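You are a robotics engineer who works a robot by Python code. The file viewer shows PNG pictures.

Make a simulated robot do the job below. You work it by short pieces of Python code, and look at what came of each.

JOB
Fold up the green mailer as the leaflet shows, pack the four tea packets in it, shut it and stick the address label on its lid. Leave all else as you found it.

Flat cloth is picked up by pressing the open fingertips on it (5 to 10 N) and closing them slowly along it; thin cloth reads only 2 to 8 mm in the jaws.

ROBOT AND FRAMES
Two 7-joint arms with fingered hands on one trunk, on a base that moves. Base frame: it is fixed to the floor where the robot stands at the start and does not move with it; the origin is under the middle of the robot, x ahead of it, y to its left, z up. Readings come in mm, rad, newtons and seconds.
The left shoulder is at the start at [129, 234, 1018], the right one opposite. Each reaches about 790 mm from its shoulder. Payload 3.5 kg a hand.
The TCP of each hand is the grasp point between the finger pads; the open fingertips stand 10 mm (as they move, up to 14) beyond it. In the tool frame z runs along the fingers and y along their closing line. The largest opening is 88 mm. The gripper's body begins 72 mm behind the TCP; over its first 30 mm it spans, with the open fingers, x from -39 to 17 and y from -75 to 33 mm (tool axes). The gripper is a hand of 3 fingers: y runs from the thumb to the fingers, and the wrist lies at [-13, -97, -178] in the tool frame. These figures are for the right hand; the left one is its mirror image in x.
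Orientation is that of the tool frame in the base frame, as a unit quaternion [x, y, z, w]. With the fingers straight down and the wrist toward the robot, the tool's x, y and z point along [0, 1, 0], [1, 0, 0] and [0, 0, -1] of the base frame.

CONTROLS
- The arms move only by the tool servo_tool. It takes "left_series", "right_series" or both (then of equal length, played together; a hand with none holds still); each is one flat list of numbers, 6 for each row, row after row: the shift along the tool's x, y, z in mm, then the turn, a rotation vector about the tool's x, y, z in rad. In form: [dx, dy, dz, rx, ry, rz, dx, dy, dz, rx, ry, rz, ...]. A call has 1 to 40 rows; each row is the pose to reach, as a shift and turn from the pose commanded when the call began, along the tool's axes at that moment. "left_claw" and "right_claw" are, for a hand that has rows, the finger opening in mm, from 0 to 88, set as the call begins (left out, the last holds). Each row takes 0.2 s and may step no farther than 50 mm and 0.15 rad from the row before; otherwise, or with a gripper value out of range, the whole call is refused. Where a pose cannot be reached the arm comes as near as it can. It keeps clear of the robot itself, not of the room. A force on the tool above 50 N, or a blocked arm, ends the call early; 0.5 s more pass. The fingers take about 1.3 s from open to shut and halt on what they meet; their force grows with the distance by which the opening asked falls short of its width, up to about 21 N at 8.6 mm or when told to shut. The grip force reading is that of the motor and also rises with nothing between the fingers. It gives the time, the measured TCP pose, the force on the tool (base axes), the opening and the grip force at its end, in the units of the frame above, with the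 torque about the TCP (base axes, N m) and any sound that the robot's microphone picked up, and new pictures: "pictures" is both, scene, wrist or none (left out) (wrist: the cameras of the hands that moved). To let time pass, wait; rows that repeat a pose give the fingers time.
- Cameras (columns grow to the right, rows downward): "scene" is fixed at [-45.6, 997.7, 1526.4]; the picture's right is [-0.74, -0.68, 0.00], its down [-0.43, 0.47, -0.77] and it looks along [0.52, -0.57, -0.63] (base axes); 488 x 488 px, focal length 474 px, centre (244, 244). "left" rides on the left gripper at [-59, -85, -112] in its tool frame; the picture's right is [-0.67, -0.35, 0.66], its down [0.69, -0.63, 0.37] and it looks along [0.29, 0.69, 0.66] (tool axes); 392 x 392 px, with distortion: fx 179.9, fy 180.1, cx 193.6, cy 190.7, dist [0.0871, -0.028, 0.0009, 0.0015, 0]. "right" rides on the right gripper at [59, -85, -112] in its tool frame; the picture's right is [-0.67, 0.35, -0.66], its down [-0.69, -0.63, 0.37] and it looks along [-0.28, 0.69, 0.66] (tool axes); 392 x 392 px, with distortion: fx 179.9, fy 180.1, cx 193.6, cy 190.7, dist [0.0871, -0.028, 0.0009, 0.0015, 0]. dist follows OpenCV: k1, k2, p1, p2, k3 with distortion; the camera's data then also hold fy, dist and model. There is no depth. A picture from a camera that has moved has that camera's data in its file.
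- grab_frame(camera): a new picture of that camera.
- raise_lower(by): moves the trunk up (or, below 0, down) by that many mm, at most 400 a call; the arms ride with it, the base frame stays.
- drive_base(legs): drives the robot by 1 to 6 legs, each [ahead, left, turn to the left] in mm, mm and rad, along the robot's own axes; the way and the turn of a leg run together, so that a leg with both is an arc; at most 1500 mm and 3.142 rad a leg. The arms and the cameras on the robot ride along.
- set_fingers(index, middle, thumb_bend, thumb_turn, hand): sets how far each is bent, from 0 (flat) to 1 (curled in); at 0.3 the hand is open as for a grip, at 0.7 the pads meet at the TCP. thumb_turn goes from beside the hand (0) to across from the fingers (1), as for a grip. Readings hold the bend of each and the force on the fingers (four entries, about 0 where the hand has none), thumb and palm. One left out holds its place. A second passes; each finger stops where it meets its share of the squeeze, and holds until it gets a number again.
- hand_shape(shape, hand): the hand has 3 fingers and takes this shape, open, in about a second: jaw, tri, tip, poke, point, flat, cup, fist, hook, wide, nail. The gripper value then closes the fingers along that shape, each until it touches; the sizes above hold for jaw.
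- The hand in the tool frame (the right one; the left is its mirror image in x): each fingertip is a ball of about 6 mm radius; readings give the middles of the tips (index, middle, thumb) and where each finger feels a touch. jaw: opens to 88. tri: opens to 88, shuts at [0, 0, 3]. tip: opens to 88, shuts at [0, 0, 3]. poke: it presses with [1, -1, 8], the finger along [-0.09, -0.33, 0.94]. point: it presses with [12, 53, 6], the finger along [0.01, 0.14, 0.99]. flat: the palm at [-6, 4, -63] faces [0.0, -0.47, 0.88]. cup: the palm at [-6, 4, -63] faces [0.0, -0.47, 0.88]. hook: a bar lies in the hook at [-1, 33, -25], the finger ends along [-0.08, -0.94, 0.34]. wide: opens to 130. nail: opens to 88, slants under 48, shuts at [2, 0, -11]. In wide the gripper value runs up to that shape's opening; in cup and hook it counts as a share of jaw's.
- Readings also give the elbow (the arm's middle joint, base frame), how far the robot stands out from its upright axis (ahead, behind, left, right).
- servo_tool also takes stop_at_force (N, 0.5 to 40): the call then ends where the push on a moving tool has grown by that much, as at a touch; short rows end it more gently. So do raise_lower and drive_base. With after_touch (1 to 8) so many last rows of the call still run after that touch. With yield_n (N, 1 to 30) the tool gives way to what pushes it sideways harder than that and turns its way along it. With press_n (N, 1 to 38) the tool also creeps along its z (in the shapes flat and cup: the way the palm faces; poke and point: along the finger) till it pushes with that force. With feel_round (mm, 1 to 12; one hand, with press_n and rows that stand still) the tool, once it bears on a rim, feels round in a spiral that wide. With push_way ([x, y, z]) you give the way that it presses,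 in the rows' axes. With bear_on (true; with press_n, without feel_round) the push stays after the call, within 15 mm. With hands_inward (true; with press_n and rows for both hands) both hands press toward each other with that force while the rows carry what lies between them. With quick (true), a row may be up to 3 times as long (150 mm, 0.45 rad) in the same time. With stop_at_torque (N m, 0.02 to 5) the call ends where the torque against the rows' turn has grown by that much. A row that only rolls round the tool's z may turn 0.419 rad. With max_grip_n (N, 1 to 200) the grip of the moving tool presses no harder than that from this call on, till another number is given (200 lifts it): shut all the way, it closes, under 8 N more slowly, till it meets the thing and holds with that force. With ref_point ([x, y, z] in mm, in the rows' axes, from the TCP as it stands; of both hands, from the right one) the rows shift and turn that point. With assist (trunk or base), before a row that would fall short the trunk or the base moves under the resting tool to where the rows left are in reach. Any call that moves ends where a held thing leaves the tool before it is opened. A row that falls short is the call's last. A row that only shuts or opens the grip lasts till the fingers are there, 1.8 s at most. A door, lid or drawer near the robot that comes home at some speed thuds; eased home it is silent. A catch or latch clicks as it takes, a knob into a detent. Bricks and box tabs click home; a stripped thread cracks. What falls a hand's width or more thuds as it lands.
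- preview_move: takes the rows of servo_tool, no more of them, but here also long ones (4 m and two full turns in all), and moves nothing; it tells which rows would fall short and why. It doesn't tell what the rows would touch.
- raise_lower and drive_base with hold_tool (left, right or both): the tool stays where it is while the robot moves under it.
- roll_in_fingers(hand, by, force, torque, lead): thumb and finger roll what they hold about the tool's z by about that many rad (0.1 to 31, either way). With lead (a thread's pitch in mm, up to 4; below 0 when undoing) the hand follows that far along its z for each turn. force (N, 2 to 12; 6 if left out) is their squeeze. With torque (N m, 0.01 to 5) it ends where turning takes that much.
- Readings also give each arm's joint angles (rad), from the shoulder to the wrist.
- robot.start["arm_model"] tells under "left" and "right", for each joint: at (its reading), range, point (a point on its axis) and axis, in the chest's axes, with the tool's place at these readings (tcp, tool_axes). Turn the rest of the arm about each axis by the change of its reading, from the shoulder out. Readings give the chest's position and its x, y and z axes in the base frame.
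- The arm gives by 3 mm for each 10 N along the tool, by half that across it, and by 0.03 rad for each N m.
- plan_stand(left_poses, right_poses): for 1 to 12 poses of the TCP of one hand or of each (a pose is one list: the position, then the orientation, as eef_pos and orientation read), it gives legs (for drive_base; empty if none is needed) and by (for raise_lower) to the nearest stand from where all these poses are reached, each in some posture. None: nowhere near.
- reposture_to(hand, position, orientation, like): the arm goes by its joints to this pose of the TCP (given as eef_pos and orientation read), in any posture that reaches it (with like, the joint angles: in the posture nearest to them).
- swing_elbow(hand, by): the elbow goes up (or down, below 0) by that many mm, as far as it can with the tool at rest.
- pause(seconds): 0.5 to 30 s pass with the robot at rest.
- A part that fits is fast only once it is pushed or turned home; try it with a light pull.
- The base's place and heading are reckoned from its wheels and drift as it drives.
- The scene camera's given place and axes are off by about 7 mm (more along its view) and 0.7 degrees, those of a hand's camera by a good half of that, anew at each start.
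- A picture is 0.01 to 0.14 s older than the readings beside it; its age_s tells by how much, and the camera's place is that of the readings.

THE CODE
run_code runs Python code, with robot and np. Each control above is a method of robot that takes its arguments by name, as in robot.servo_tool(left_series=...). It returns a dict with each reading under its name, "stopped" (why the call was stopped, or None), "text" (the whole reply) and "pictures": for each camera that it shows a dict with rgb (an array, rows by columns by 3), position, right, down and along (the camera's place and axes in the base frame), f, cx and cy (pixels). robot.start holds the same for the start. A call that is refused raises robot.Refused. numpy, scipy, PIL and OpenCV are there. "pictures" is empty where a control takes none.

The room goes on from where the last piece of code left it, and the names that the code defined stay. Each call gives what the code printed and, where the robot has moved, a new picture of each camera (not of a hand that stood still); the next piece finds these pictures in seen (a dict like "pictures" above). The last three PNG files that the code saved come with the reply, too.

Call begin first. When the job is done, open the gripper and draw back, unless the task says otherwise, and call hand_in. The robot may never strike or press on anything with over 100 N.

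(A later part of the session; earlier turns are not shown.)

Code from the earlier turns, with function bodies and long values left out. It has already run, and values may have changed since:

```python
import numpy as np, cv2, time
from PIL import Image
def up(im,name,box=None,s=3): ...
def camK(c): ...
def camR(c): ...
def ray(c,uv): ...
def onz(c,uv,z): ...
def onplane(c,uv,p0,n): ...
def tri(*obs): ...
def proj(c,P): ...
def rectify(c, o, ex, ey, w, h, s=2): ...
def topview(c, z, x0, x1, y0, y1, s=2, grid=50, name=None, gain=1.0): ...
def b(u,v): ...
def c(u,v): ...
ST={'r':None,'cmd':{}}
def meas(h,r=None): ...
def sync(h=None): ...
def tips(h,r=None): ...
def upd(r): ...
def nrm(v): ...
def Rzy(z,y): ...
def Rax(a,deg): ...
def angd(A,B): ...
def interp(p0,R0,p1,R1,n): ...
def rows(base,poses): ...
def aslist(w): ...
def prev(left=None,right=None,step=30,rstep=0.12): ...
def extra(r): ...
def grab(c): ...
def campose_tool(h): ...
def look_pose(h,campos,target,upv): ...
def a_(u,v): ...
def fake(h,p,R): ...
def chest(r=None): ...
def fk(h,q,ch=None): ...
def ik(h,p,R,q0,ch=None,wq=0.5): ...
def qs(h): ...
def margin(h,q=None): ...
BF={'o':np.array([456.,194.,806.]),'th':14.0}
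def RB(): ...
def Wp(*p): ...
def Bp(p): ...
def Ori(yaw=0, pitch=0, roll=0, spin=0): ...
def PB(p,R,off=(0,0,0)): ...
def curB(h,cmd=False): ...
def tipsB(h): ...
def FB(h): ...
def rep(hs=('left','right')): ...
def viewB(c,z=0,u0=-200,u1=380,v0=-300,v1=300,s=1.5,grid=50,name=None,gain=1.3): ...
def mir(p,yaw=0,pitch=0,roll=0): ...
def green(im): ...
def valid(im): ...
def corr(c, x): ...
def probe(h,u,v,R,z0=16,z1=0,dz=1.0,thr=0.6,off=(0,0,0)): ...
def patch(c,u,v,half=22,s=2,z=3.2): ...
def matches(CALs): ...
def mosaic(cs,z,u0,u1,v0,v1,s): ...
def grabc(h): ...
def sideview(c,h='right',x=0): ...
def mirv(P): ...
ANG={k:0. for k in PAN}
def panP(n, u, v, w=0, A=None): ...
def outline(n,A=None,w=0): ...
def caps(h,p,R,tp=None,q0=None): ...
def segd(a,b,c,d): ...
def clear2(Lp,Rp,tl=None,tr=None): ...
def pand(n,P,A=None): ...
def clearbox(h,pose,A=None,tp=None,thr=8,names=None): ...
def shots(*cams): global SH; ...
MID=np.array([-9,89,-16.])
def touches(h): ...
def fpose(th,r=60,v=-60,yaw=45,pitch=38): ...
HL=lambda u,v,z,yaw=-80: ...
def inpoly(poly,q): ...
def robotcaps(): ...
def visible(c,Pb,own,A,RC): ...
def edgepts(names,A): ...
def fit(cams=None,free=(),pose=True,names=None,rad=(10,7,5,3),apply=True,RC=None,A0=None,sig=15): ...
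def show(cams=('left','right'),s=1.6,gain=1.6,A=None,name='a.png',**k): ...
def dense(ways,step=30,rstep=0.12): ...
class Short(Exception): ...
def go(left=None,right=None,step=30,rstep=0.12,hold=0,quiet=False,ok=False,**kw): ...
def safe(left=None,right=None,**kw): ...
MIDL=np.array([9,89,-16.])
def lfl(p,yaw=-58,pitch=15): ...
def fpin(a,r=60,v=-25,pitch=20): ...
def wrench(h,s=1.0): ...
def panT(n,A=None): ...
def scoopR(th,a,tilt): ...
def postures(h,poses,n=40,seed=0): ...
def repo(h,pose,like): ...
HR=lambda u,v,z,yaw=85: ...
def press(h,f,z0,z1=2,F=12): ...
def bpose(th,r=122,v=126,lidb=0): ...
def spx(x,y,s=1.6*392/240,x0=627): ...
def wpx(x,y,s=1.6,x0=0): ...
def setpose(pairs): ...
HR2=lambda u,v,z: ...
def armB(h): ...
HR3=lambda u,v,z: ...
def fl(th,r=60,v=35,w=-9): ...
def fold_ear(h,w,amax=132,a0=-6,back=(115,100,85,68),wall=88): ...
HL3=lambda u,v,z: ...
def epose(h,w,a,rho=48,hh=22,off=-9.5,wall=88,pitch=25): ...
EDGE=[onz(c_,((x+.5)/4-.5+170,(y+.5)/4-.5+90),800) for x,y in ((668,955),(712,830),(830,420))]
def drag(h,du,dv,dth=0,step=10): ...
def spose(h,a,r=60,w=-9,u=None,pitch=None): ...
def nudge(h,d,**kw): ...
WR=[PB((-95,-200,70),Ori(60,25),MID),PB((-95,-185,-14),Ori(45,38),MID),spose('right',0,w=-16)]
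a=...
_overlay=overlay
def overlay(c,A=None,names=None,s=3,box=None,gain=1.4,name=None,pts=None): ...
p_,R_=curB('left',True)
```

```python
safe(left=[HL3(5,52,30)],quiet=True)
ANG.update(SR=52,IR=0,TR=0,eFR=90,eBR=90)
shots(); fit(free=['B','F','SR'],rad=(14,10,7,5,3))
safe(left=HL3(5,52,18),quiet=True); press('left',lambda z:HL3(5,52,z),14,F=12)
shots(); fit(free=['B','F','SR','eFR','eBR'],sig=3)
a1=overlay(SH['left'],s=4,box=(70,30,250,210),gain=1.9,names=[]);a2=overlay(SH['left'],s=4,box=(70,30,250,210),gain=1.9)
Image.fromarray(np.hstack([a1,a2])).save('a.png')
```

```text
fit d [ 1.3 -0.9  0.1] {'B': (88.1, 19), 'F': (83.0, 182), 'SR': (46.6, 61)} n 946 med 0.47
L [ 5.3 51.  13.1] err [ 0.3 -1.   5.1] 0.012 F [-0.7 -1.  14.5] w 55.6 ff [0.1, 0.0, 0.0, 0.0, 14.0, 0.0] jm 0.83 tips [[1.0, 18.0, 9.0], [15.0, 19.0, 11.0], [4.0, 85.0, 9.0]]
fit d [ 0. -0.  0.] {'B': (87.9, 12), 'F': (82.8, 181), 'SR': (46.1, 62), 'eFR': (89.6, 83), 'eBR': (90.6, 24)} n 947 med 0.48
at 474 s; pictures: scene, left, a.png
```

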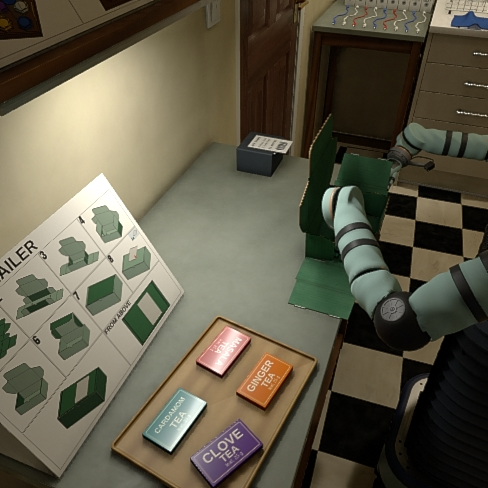

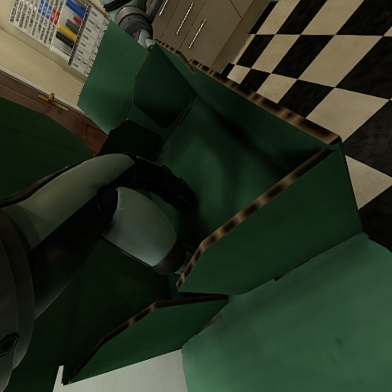

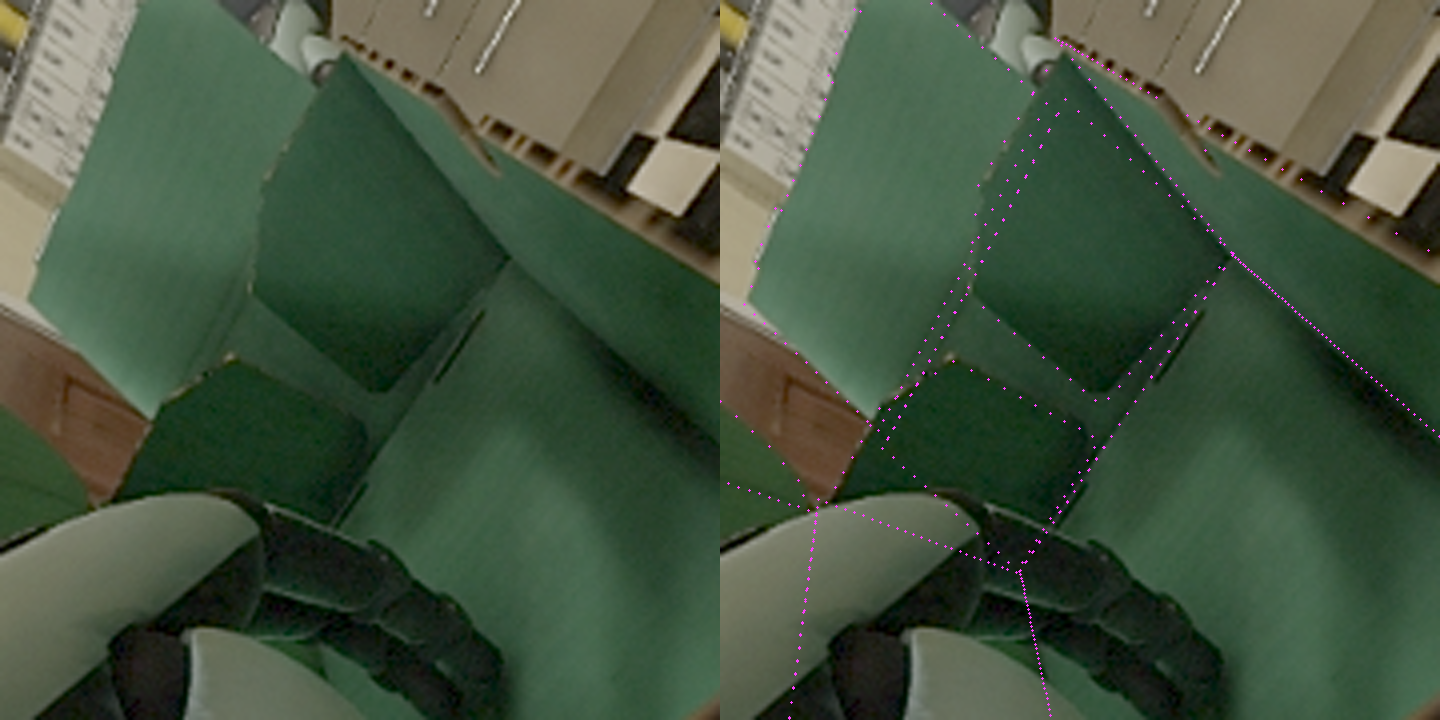

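```python
p_,R_=curB('left',True); go(left=PB(p_,Ori(-88,-0.8,6)),hold=1)
for a in (55,70,80,85,88,91,94):
    safe(right=spose('right',a,u=0,pitch=25),quiet=True,hold=1,step=12); print(a,ST['r']['right_finger forces'][:2],touches('right'),ST['r']['left_finger forces'][:5])
    if max(ST['r']['right_finger forces'])>4: break
shots(); ANG.update(SR=90); fit(free=['B','F','SR','IR'],rad=(14,10,7,5,3)); show(('left','right'),gain=1.7)
```

```text
L [ 5.4 50.8 12.9] err [ 0.4 -1.2  4.9] 0.016 F [-1.8  0.9 11.9] w 53.4 ff [10.8, 0.0, 0.0, 0.0, 0.4, 0.0] jm 0.83 tips [[2.0, 19.0, 10.0], [15.0, 19.0, 10.0], [4.0, 84.0, 10.0]]
55 [0.0, 0.4] {'middle': [-1.9, -147.7, 51.5]} [10.6, 0.0, 0.1, 0.1, 1.0]
70 [0.0, 1.1] {'middle': [-4.8, -137.7, 58.0]} [12.8, 0.0, 0.1, 0.1, 0.0]
80 [0.0, 1.4] {'middle': [-2.4, -125.3, 71.5]} [11.5, 0.0, 0.0, 0.1, 0.0]
85 [0.0, 1.4] {'middle': [-2.1, -121.0, 69.8]} [10.9, 0.0, 0.0, 0.0, 1.1]
88 [0.1, 1.1] {'middle': [-2.7, -119.0, 67.2]} [11.5, 0.0, 0.1, 0.0, 0.3]
91 [0.0, 1.0] {'middle': [-1.0, -114.6, 67.3]} [6.9, 0.0, 0.0, 0.1, 4.3]
94 [0.0, 2.3] {'middle': [-2.3, -112.4, 67.4]} [11.5, 0.0, 0.1, 0.0, 0.1]
fit d [-0.4  0.3 -0.1] {'B': (88.3, 17), 'F': (82.7, 173), 'SR': (85.3, 84), 'IR': (7.0, 117)} n 896 med 0.45
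at 482 s; pictures: scene, right, left, a.png
```

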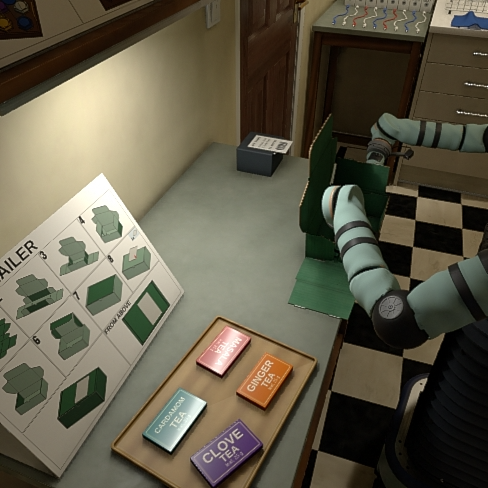

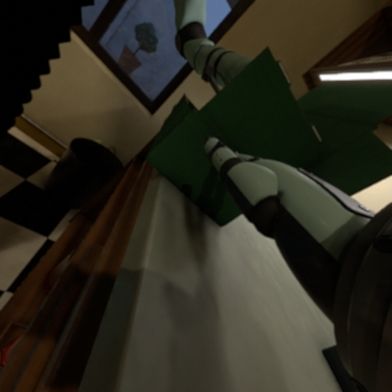

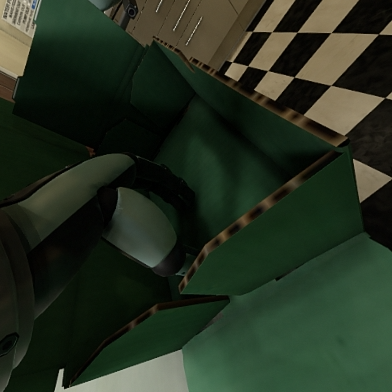

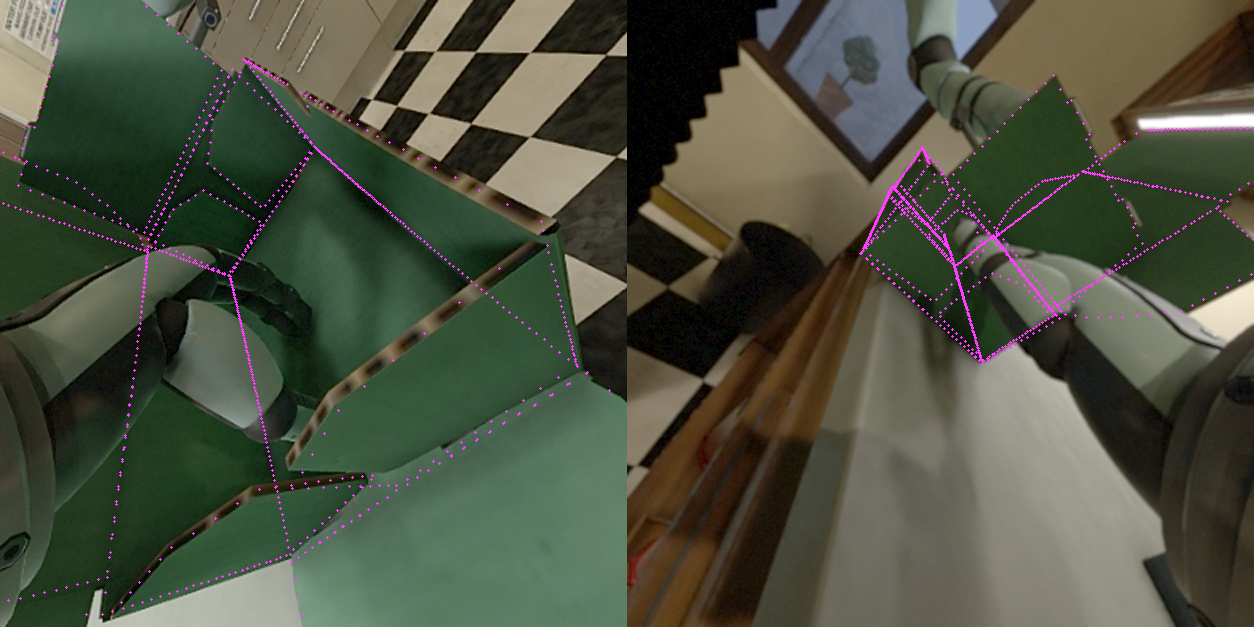

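```python
def ipt(h,phi,S=90,rho=50,w=-9,u=0):
    s=1 if h=='left' else -1; k='L' if s>0 else 'R'
    return panP('I'+k,u,s*(192.5+rho),w,{'S'+k:S,'T'+k:phi/2,'I'+k:phi/2})
def ipose(h,phi,S=90,**k):
    s=1 if h=='left' else -1
    return PB(ipt(h,phi,S,**k),Ori(-s*84,np.interp(phi,[0,60,110],[25,18,-3])),MIDL if s>0 else MID)
for phi in (0,45,90,110): print(phi,clear2(ST['cmd']['left'],ipose('right',phi))[0],clearbox('right',ipose('right',phi),dict(ANG,SR=90,TR=phi/2,IR=phi/2)))
safe(right=[spose('right',a,u=0,pitch=25) for a in (80,65,52)]+[ipose('right',0,52)],quiet=True,step=15)
for S,phi in ((65,0),(80,0),(90,5),(90,20),(90,35),(90,50),(90,65),(90,80),(90,95)):
    safe(right=ipose('right',phi,S),quiet=True,hold=1,step=12); print(S,phi,ST['r']['right_finger forces'][:5],touches('right'),ST['r']['left_finger forces'][:5])
    if max(ST['r']['right_finger forces'])>7: break
shots(); ANG.update(SR=90,TR=phi/2,IR=phi/2); fit(free=['B','F','SR','TR','IR'],rad=(14,10,7,5,3)); show(('left','right','scene'),s=1.3,gain=1.7)
```

```text
0 [(135, 'palm', 'middle'), (136, 'middle', 'middle')] [('index', 'IR', 5), ('middle', 'IR', -2)]
45 [(94, 'palm', 'middle'), (96, 'middle', 'middle')] [('index', 'IR', 4), ('middle', 'IR', -2)]
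90 [(64, 'palm', 'middle'), (65, 'middle', 'middle')] [('index', 'IR', 2), ('middle', 'IR', -2)]
110 [(63, 'middle', 'middle'), (63, 'palm', 'middle')] [('index', 'IR', 1), ('middle', 'IR', -2)]
65 0 [0.0, 0.1, 0.1, 0.0, 0.0] {} [10.2, 0.0, 0.1, 0.0, 1.3]
80 0 [0.0, 0.2, 0.1, 0.0, 0.0] {} [10.1, 0.1, 0.0, 0.0, 1.5]
90 5 [0.1, 0.4, 0.0, 0.0, 0.0] {'middle': [-2.7, -110.7, 137.4]} [12.9, 0.0, 0.1, 0.0, 0.1]
90 20 [0.0, 0.8, 0.0, 0.1, 0.0] {'middle': [-3.7, -96.4, 138.0]} [11.6, 0.0, 0.0, 0.0, 0.0]
90 35 [0.1, 1.1, 0.0, 0.0, 0.0] {'middle': [-3.1, -85.5, 133.9]} [12.6, 0.0, 0.1, 0.0, 0.1]
90 50 [0.1, 2.0, 0.2, 0.0, 0.0] {'middle': [2.3, -75.8, 123.4]} [10.3, 0.0, 0.0, 0.1, 0.2]
90 65 [0.0, 2.1, 0.0, 0.1, 0.1] {'middle': [0.3, -65.3, 112.4]} [11.5, 0.0, 0.0, 0.0, 0.0]
90 80 [0.0, 2.2, 0.0, 0.1, 0.1] {'middle': [0.7, -60.4, 100.8]} [10.3, 0.0, 0.0, 0.0, 1.3]
90 95 [0.0, 2.2, 0.1, 0.0, 0.0] {'middle': [0.8, -57.8, 85.6]} [12.3, 0.0, 0.1, 0.0, 0.0]
fit d [0.7 0.3 0.2] {'B': (87.9, 22), 'F': (85.4, 178), 'SR': (92.8, 102), 'TR': (89.2, 0), 'IR': (-8.8, 81)} n 932 med 0.52
at 493 s; pictures: scene, right, a.png
```

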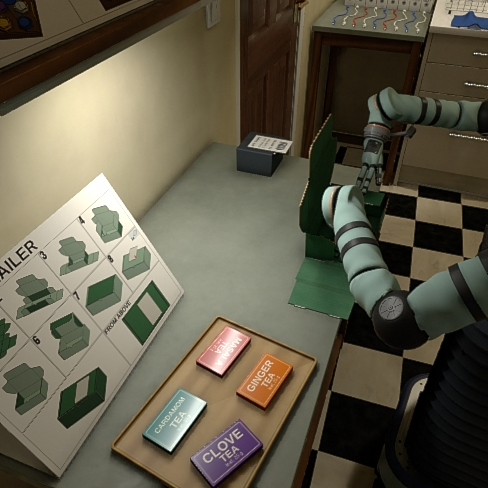

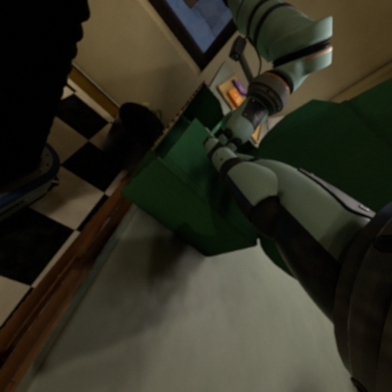

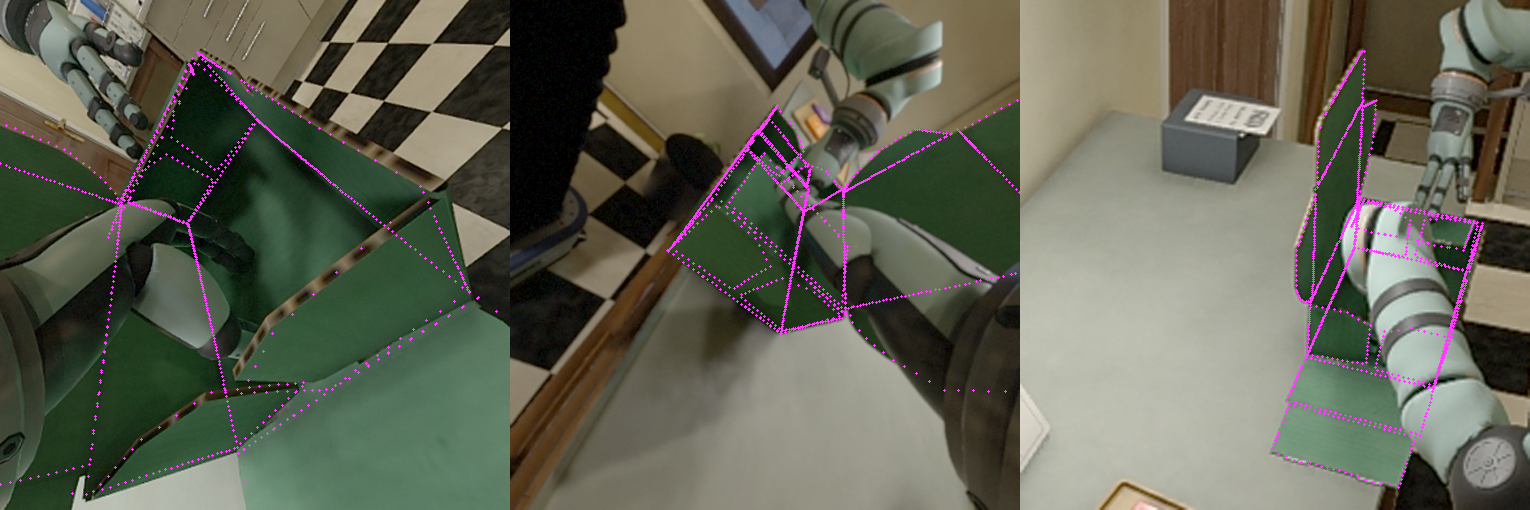

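```python
for S,phi in ((90,108),):
    safe(right=ipose('right',phi,S),quiet=True,hold=2,step=12); print(S,phi,ST['r']['right_finger forces'][:5],touches('right'))
safe(right=[ipose('right',phi,S) for S,phi in ((88,95),(80,82),(70,70),(62,60),(58,45))],quiet=True,hold=1,step=12); print(ST['r']['right_finger forces'][:2])
nudge('right',[0,-45,35],quiet=True)
upd(robot.hand_shape(shape='jaw',hand='right'))
shots(); ANG.update(SR=62,TR=33,IR=33); fit(free=['B','F','SR','IR'],rad=(20,14,10,7,5,3)); fit(free=['B','F','SR','TR','IR'],sig=30); show(('left','right','scene'),s=1.3,gain=1.7)
```

```text
90 108 [0.0, 2.1, 0.0, 0.0, 0.0] {'middle': [-0.9, -58.4, 73.8]}
[0.0, 0.0]
fit d [-1.  -0.1 -0.3] {'B': (87.8, 19), 'F': (86.4, 177), 'SR': (67.8, 85), 'IR': (27.4, 120)} n 924 med 0.44
fit d [-0.1  0.  -0. ] {'B': (87.7, 19), 'F': (86.5, 177), 'SR': (68.0, 86), 'TR': (23.1, 0), 'IR': (31.5, 120)} n 924 med 0.45
at 499 s; pictures: scene, right, a.png
```

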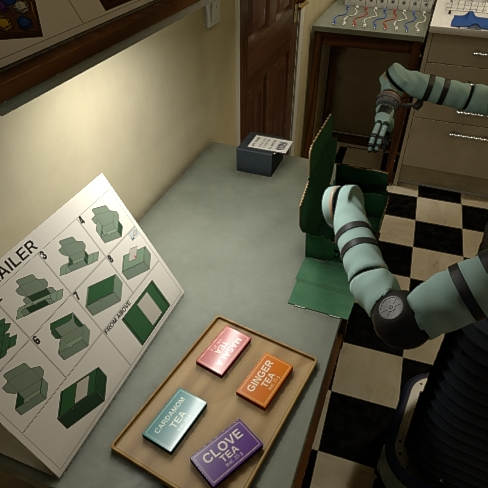

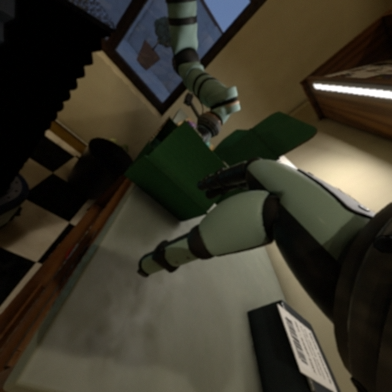

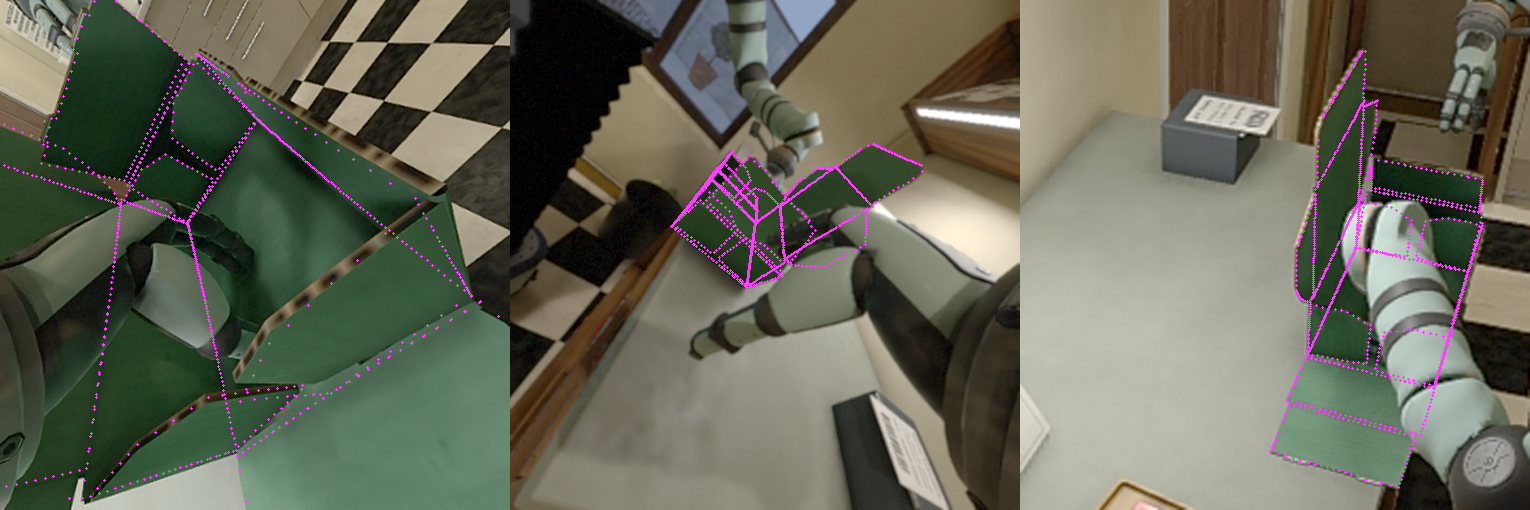

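```python
def jawpose(h,f,t,u=0):
    s=1 if h=='left' else -1
    f=np.array([u,f[1],f[2]]); t=np.array([u,t[1],t[2]]); d=f-t; w=np.linalg.norm(d); pitch=np.degrees(np.arctan2(d[2],-s*d[1]))
    return PB((f+t)/2,Ori(-s*90,pitch),(0,0,2.3)),float(np.clip(w-12,0,88)),pitch
def wrap(h,phi,S=90,tz=None,tv=121.5):
    s=1 if h=='left' else -1
    tz=np.interp(phi,[70,110,150,180],[47,45,38,30]) if tz is None else tz
    return jawpose(h,ipt(h,phi,S,rho=48),np.array([0,s*tv,tz]))
def wstep(h,pose,w,hold=2,**k):
    cur=ST['r'][h+'_gripper_width']
    r=go(**{h:pose,h+'_claw':w},quiet=True,hold=hold,step=12,ok=True,**k)
    if r['stopped'] and 'left the tool' in r['stopped']: r=go(**{h:pose},quiet=True,hold=hold,step=12)
    elif r['stopped']: raise Short(r['stopped'])
    print(round(w),ST['r'][h+'_gripper_width'],ST['r'][h+'_finger forces'],touches(h))
f0=ipt('right',50,66,rho=48,w=-14); P0,w0,_=jawpose('right',f0,f0+100*np.array([0,-.707,-.707]))
f1=ipt('right',65,82,rho=48); P1,w1,_=jawpose('right',f1,f1+100*np.array([0,-.707,-.707]))
seq=[(P1,88)]+[wrap('right',p)[:2] for p in (80,95,110,125,140)]
print([round(w) for p,w in seq], prev(right=[P0]+[p for p,w in seq]+[wrap('right',180)[0]]))
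print(clear2(ST['cmd']['left'],wrap('right',100)[0])[0])
safe(right=P0,right_claw=88,quiet=True)
for p,w in seq:
    wstep('right',p,w)
    if max(ST['r']['right_finger forces'])>9: break
shots(); ANG.update(SR=90,TR=68,IR=68); fit(free=['B','F','SR','IR'],rad=(20,14,10,7,5,3)); show(('left','right'),gain=1.9)
```

```text
[88, 65, 61, 55, 48, 40] every row is in reach
right fingertips at the last pose, as now bent (base frame): [[408.0, 107.0, 833.0], [421.0, 113.0, 831.0], [437.0, 18.0, 831.0]]
[(49, 'palm', 'middle'), (50, 'middle', 'middle')]
88 81.7 [0.0, 0.3, 0.0, 0.1, 0.0, 0.0] {'middle': [6.7, -77.5, 114.2]}
65 66.0 [0.4, 0.5, 0.0, 0.0, 2.2, 0.0] {'index': [-5.1, -61.6, 93.2], 'middle': [8.7, -61.3, 92.5], 'thumb': [0.0, -113.0, 50.4]}
61 63.8 [1.4, 0.4, 0.0, 0.1, 2.8, 0.0] {'index': [-4.0, -59.9, 80.9], 'middle': [5.7, -59.7, 81.4], 'thumb': [-0.1, -113.2, 49.9]}
55 54.1 [0.0, 2.0, 0.1, 0.0, 2.1, 0.0] {'middle': [9.1, -57.5, 68.3], 'thumb': [1.0, -113.6, 49.3]}
48 46.2 [0.0, 2.2, 0.0, 0.0, 2.3, 0.1] {'middle': [9.5, -64.0, 56.3], 'thumb': [1.1, -113.0, 47.1]}
40 36.4 [0.1, 2.4, 0.0, 0.0, 4.5, 0.1] {'middle': [10.3, -72.8, 45.0], 'thumb': [2.3, -112.0, 43.6]}
fit d [ 1.1 -0.3  0.1] {'B': (88.0, 21), 'F': (86.5, 159), 'SR': (90.6, 86), 'IR': (69.8, 66)} n 820 med 0.54
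at 509 s; pictures: scene, right, a.png
```

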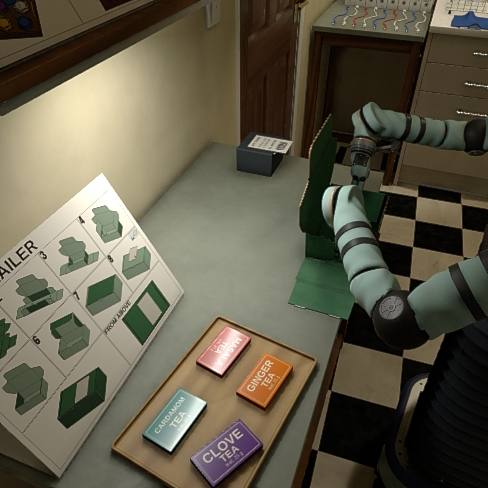

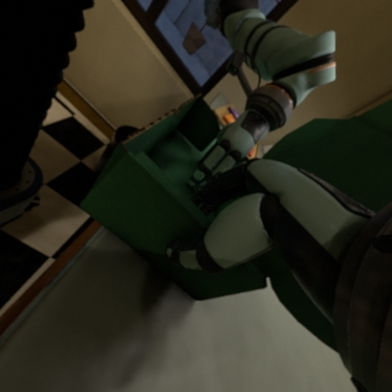

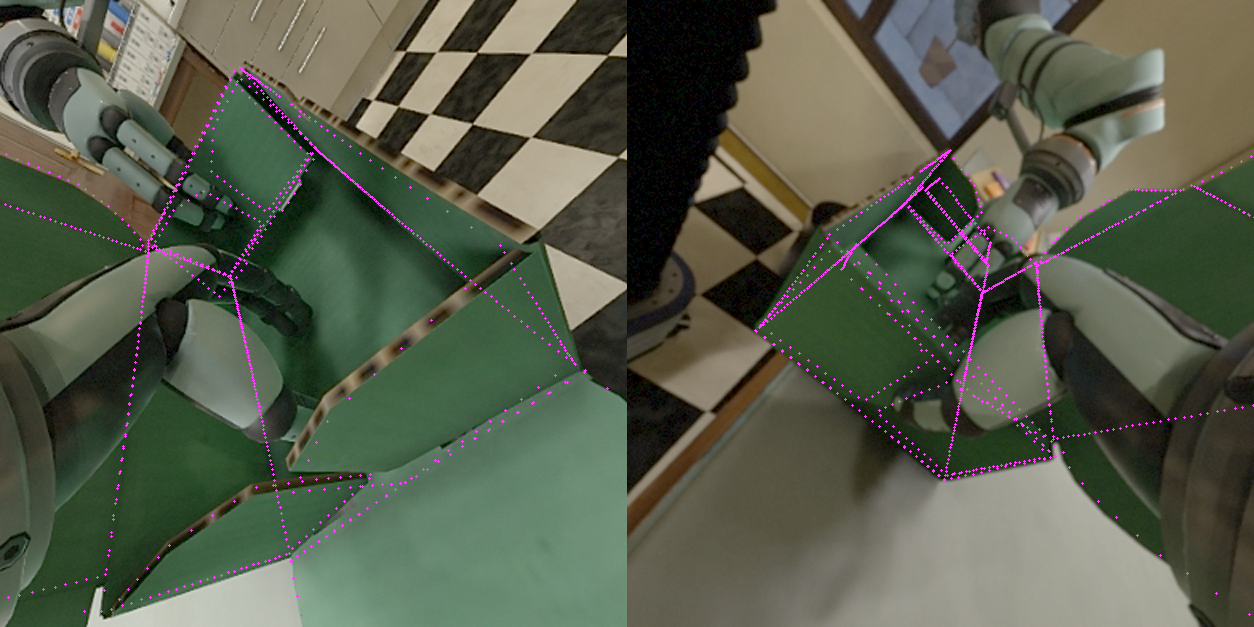

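```python
for phi in (152,163,172,180):
    p,w,_=wrap('right',phi,tv=121.5); wstep('right',p,w); print('   F',FB('right').round(1))
    if max(ST['r']['right_finger forces'])>12: break
shots(); ANG.update(SR=90,TR=88,IR=88); a1=overlay(SH['left'],s=4,box=(90,30,270,210),gain=2.0,names=[]);a2=overlay(SH['right'],s=2.4,box=(20,40,320,340),gain=2.0,names=[])
Image.fromarray(np.hstack([a1,a2])).save('a.png')
```

```text
32 31.7 [0.0, 1.9, 0.0, 0.0, 2.7, 0.0] {'middle': [9.4, -82.4, 41.8], 'thumb': [0.2, -112.7, 41.9]}
   F [-0.6 -1.4  1.7]
24 21.0 [0.0, 1.7, 0.0, 0.0, 3.3, 0.1] {'middle': [8.3, -92.6, 37.9], 'thumb': [-1.0, -110.1, 38.7]}
   F [ 0.5 -1.5  2.6]
17 18.6 [0.7, 4.7, 0.0, 0.0, 6.0, 0.0] {'index': [-4.8, -94.5, 35.2], 'middle': [9.3, -95.1, 36.0], 'thumb': [0.3, -111.3, 36.3]}
   F [ 0.6 -1.1  4.9]
11 13.6 [3.4, 5.6, 0.0, 0.0, 10.9, 0.0] {'index': [-3.9, -101.1, 35.6], 'middle': [10.3, -100.9, 34.8], 'thumb': [1.7, -110.8, 35.5]}
   F [ 0.7 -1.3  5.9]
at 513 s; pictures: scene, right, a.png
```

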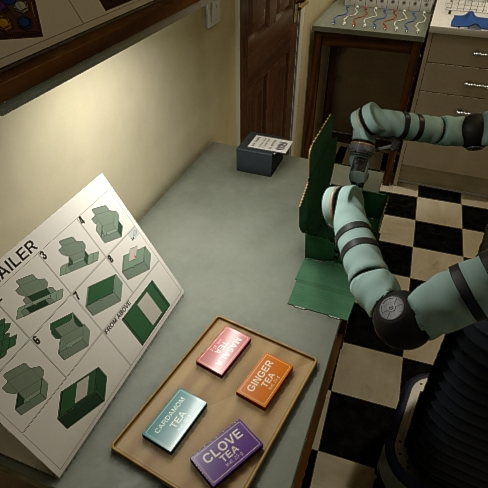

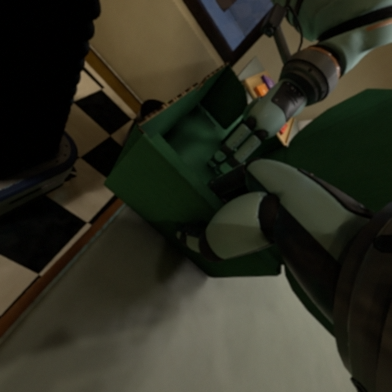

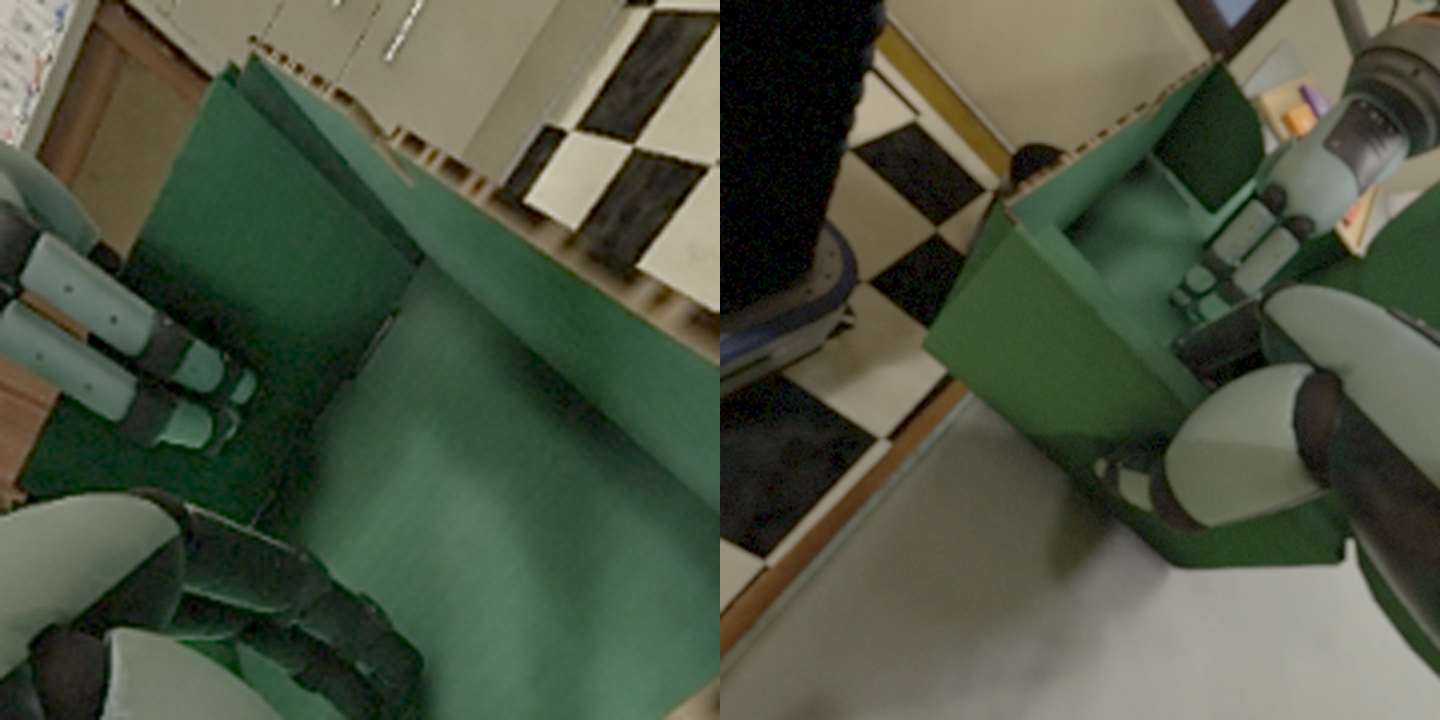

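```python
r=nudge('right',[0,0,1.5],right_claw=0,hold=5,ok=True); print(touches('right'))
for k in range(2):
    r=nudge('right',[0,-2,0],hold=2,ok=True); print(touches('right'))
    if 'click' in r['text']: break
shots(); a1=overlay(SH['left'],s=6,box=(130,60,250,180),gain=2.2,names=[]);a2=overlay(SH['left'],s=6,box=(130,60,250,180),gain=2.2,names=['base','IR'],A=dict(ANG,SR=90,TR=90,IR=90))
Image.fromarray(np.hstack([a1,a2])).save('a.png')
```

```text
R [  -0.5 -108.6   37.4] err [-0.5  1.6  3.9] 0.006 F [-0.7 -0.7  2.6] w 9.7 ff [7.1, 8.4, 0.0, 0.0, 16.6, 0.1] jm 0.92 tips [[-4.0, -98.0, 35.0], [9.0, -98.0, 34.0], [-0.0, -114.0, 35.0]]
{'index': [-4.0, -101.9, 34.7], 'middle': [9.3, -100.8, 34.1], 'thumb': [-0.1, -111.4, 36.6]}
R [  -0.2 -108.8   37.1] err [-0.2  3.4  3.6] 0.008 F [-0.1  2.7  2.1] w 9.6 ff [8.2, 10.1, 0.1, 0.0, 16.0, 0.1] jm 0.92 tips [[-4.0, -98.0, 34.0], [10.0, -97.0, 34.0], [-0.0, -115.0, 36.0]]
{'index': [-4.2, -101.5, 35.2], 'middle': [9.9, -101.7, 33.8], 'thumb': [0.2, -111.3, 36.7]}
R [   0.2 -112.1   36.8] err [0.2 2.1 3.3] 0.008 F [-1.   3.1  2.8] w 9.7 ff [8.3, 10.5, 0.0, 0.0, 15.3, 0.0] jm 0.92 tips [[-3.0, -101.0, 34.0], [9.0, -101.0, 33.0], [0.0, -117.0, 35.0]]
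{'index': [-3.3, -103.6, 34.7], 'middle': [8.7, -104.4, 33.9], 'thumb': [0.4, -114.0, 35.8]}
at 516 s; pictures: scene, right, a.png
```

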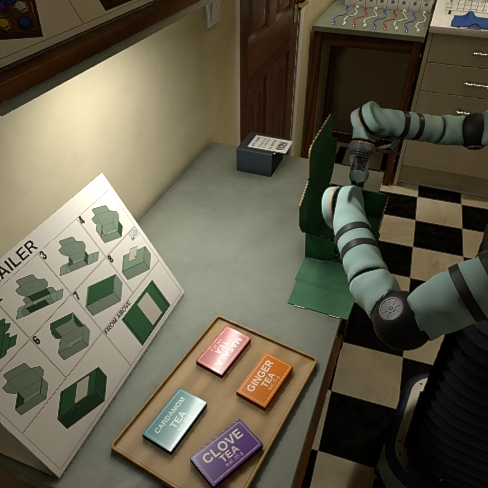

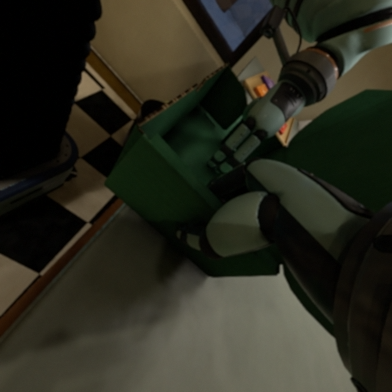

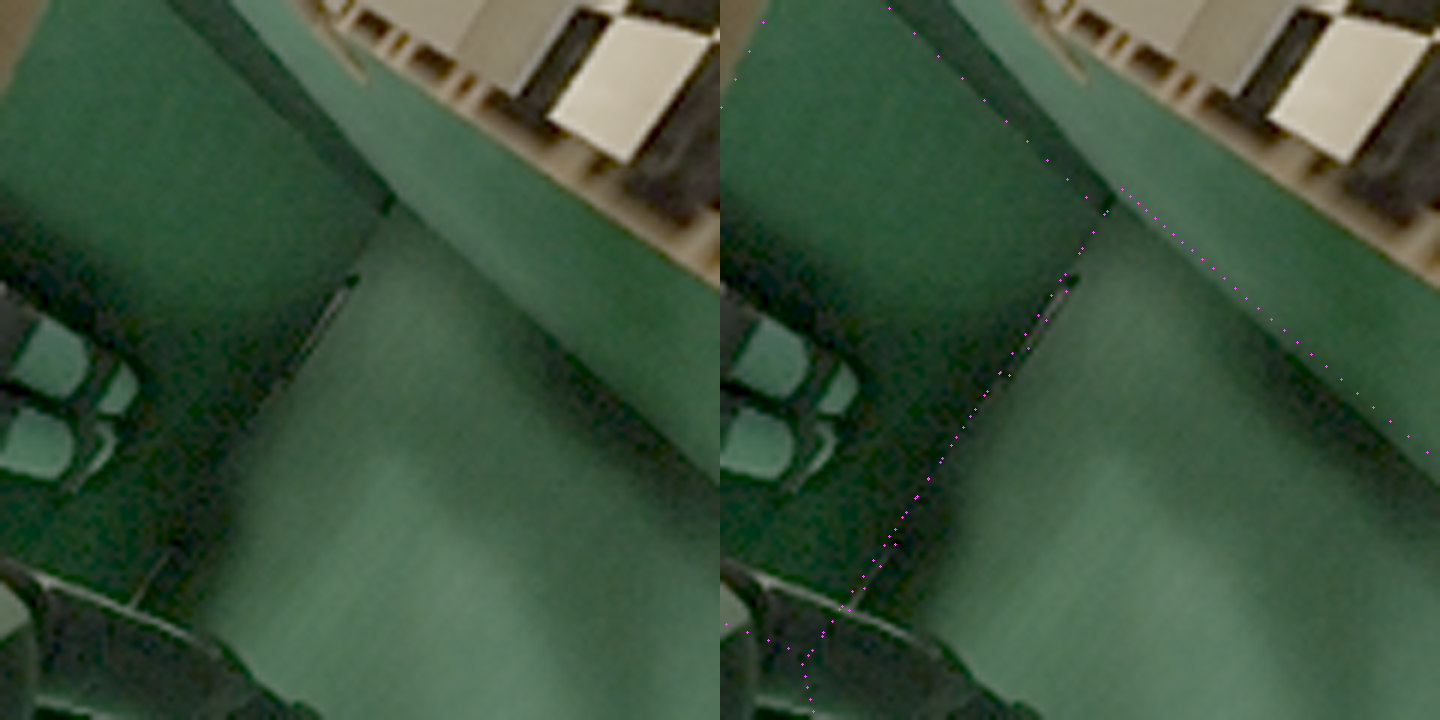

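```python
print([k for k in ST['r'].keys() if not k.startswith(('left_','right_'))])
r=nudge('right',[0,2,2],hold=1,ok=True,quiet=True)
for w in (16,24,36):
    wstep('right',ST['cmd']['right'],w,hold=3)
shots(); a1=overlay(SH['left'],s=5,box=(110,40,255,185),gain=2.2,names=[]);a2=overlay(SH['right'],s=725/300,box=(20,40,320,340),gain=2.0,names=[])
Image.fromarray(np.hstack([a1,a2[:a1.shape[0]]])).save('a.png')
```

```text
['stopped', 'text', 't', "right joints allow a turn about the tool's z of", 'trunk travel left (down, up)', 'robot x, y, heading', 'stands out', 'chest position', 'chest axes', 'pictures']
16 16.2 [0.3, 0.6, 0.1, 0.0, 0.1, 0.0] {'middle': [8.6, -103.6, 34.1]}
24 24.8 [0.1, 0.1, 0.1, 0.0, 0.1, 0.0] {}
36 35.6 [0.0, 0.0, 0.0, 0.1, 0.1, 0.0] {}
at 521 s; pictures: scene, right, a.png
```

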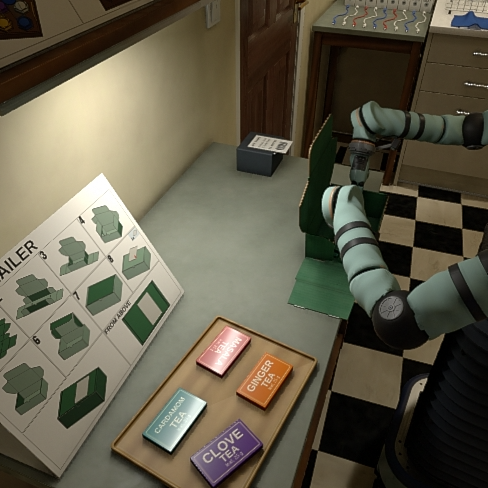

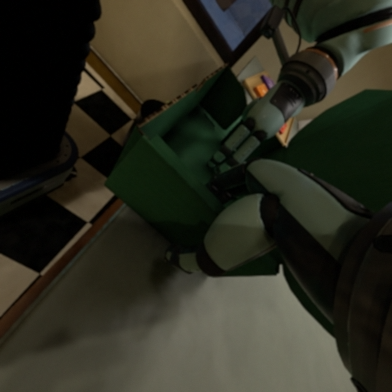

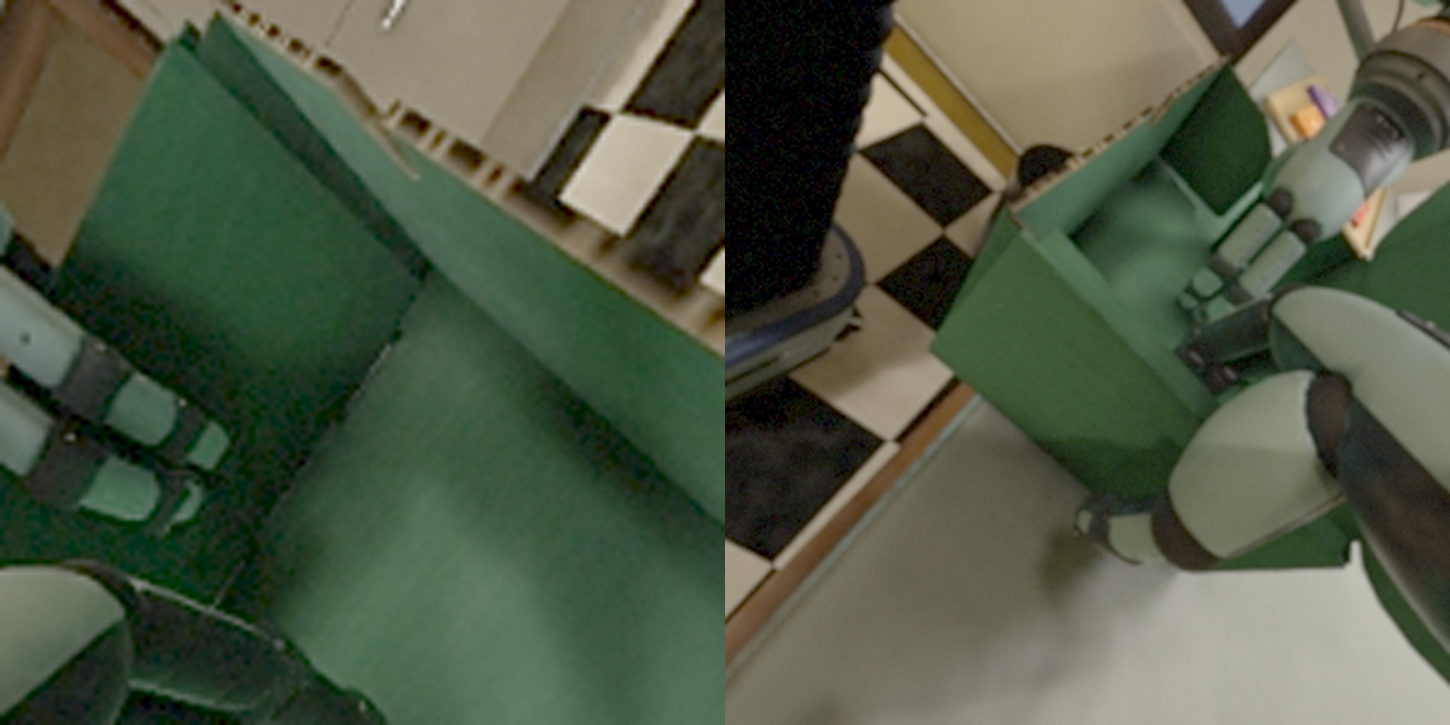

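```python
LOG=[]
def upd(r):
    ST['r']=r; LOG.append(r['text'])
    for l in r['text'].split('\n'):
        if any(k in l.lower() for k in ('click','sound','heard','thud','crack','leant','struck')): print('  !!',l)
    return r
safe(right=[PB((0,-110,110),Ori(90,0)),PB((-10,-190,150),Ori(80,0))],quiet=True)
p_,R_=curB('left',True)
safe(left=[PB(p_+[0,0,100],R_),PB((10,40,130),Ori(-88,-10))],quiet=True)
shots(); ANG.update(SR=90,TR=89,IR=89); fit(free=['B','F','SR','eFL','eBL'],sig=5)
a1=overlay(SH['left'],s=2.2,gain=2.0,names=[]);a2=overlay(SH['right'],s=2.2,gain=2.0,names=[])
Image.fromarray(np.hstack([a1,a2])).save('a.png')
safe(left=[PB((-10,200,150),Ori(-75,5))],quiet=True)
upd(robot.hand_shape(shape='flat',hand='left'))
HR3=lambda u,v,z,pt=0.5: PB((u,v,z),Ori(88,pt,-6))
safe(right=[HR3(5,-18,120),HR3(5,-18,18)],right_claw=82,quiet=True); press('right',lambda z:HR3(5,-18,z),14,F=12)
print([Bp(p).round() for p in EDGE])
```

```text
fit d [-6.2  2.3 -1.5] {'B': (86.9, 70), 'F': (89.7, 156), 'SR': (85.3, 63), 'eFL': (95.0, 80), 'eBL': (95.2, 117)} n 870 med 0.53
R [  5.6 -17.   12.3] err [0.6 1.  9.3] 0.012 F [-0.1 -1.9 11.6] w 75.2 ff [0.0, 6.9, 0.1, 0.0, 4.7, 0.1] jm 0.84 tips [[3.0, 31.0, 10.0], [17.0, 30.0, 11.0], [4.0, -64.0, 10.0]]
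[array([-50., 291.,   0.]), array([-50., 197.,   0.]), array([ -34., -226.,    0.])]
at 538 s; pictures: scene, right, left, a.png
```

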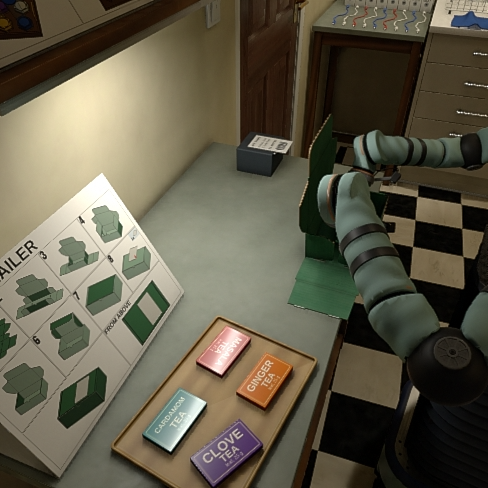

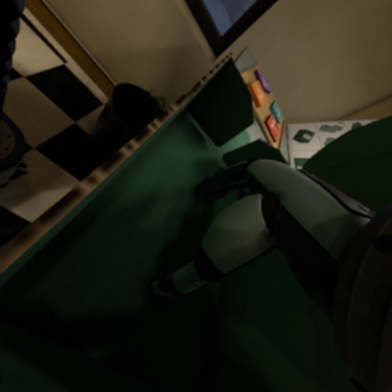

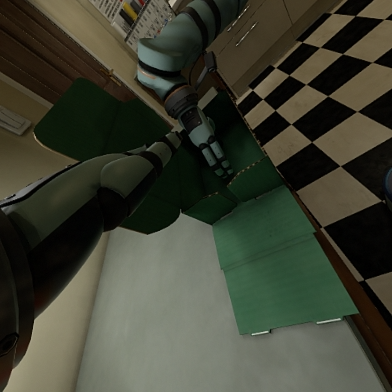

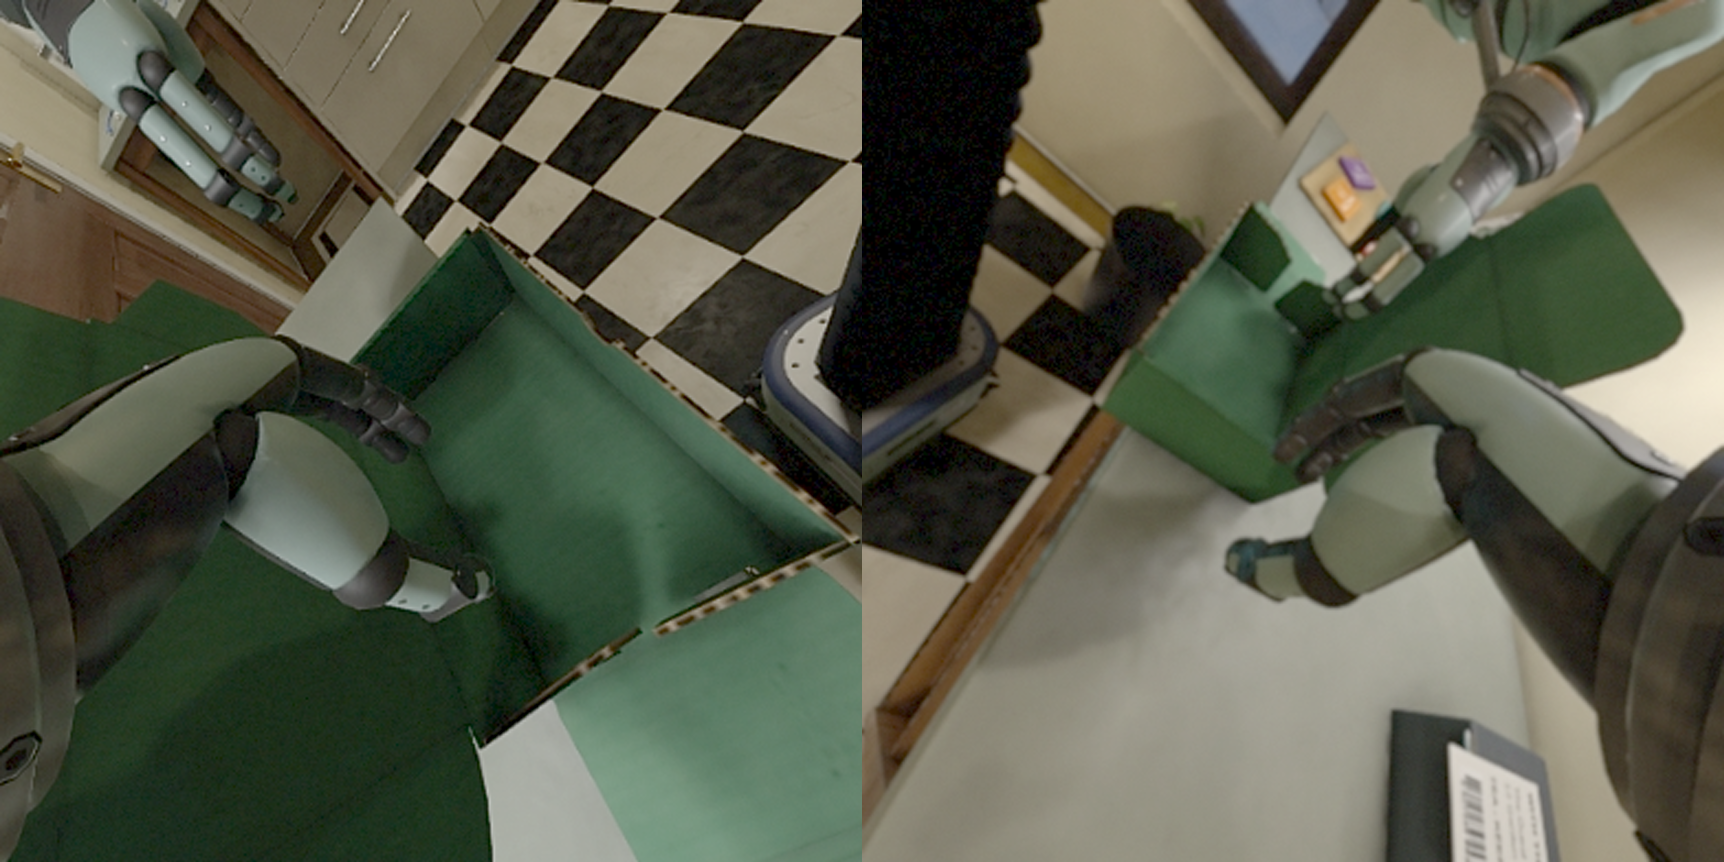

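```python
shots(); ANG.update(SR=90,F=87); fit(free=['B','F','eFL','eBL'],sig=5,rad=(14,10,7,5,3)); print([Bp(p).round() for p in EDGE])
a1=overlay(SH['left'],s=1.8,gain=1.6); a2=viewB(SH['left'],0,-130,105,60,320,s=3,grid=20,gain=1.5)
Image.fromarray(np.hstack([a1[:705],a2[:705]])).save('a.png')
```

```text
fit d [4.9 1.1 0.9] {'B': (87.5, 52), 'F': (86.6, 170), 'eFL': (93.5, 94), 'eBL': (97.3, 97)} n 896 med 0.51
[array([-50., 291.,   0.]), array([-52., 197.,   0.]), array([ -42., -226.,    0.])]
at 540 s; pictures: a.png
```

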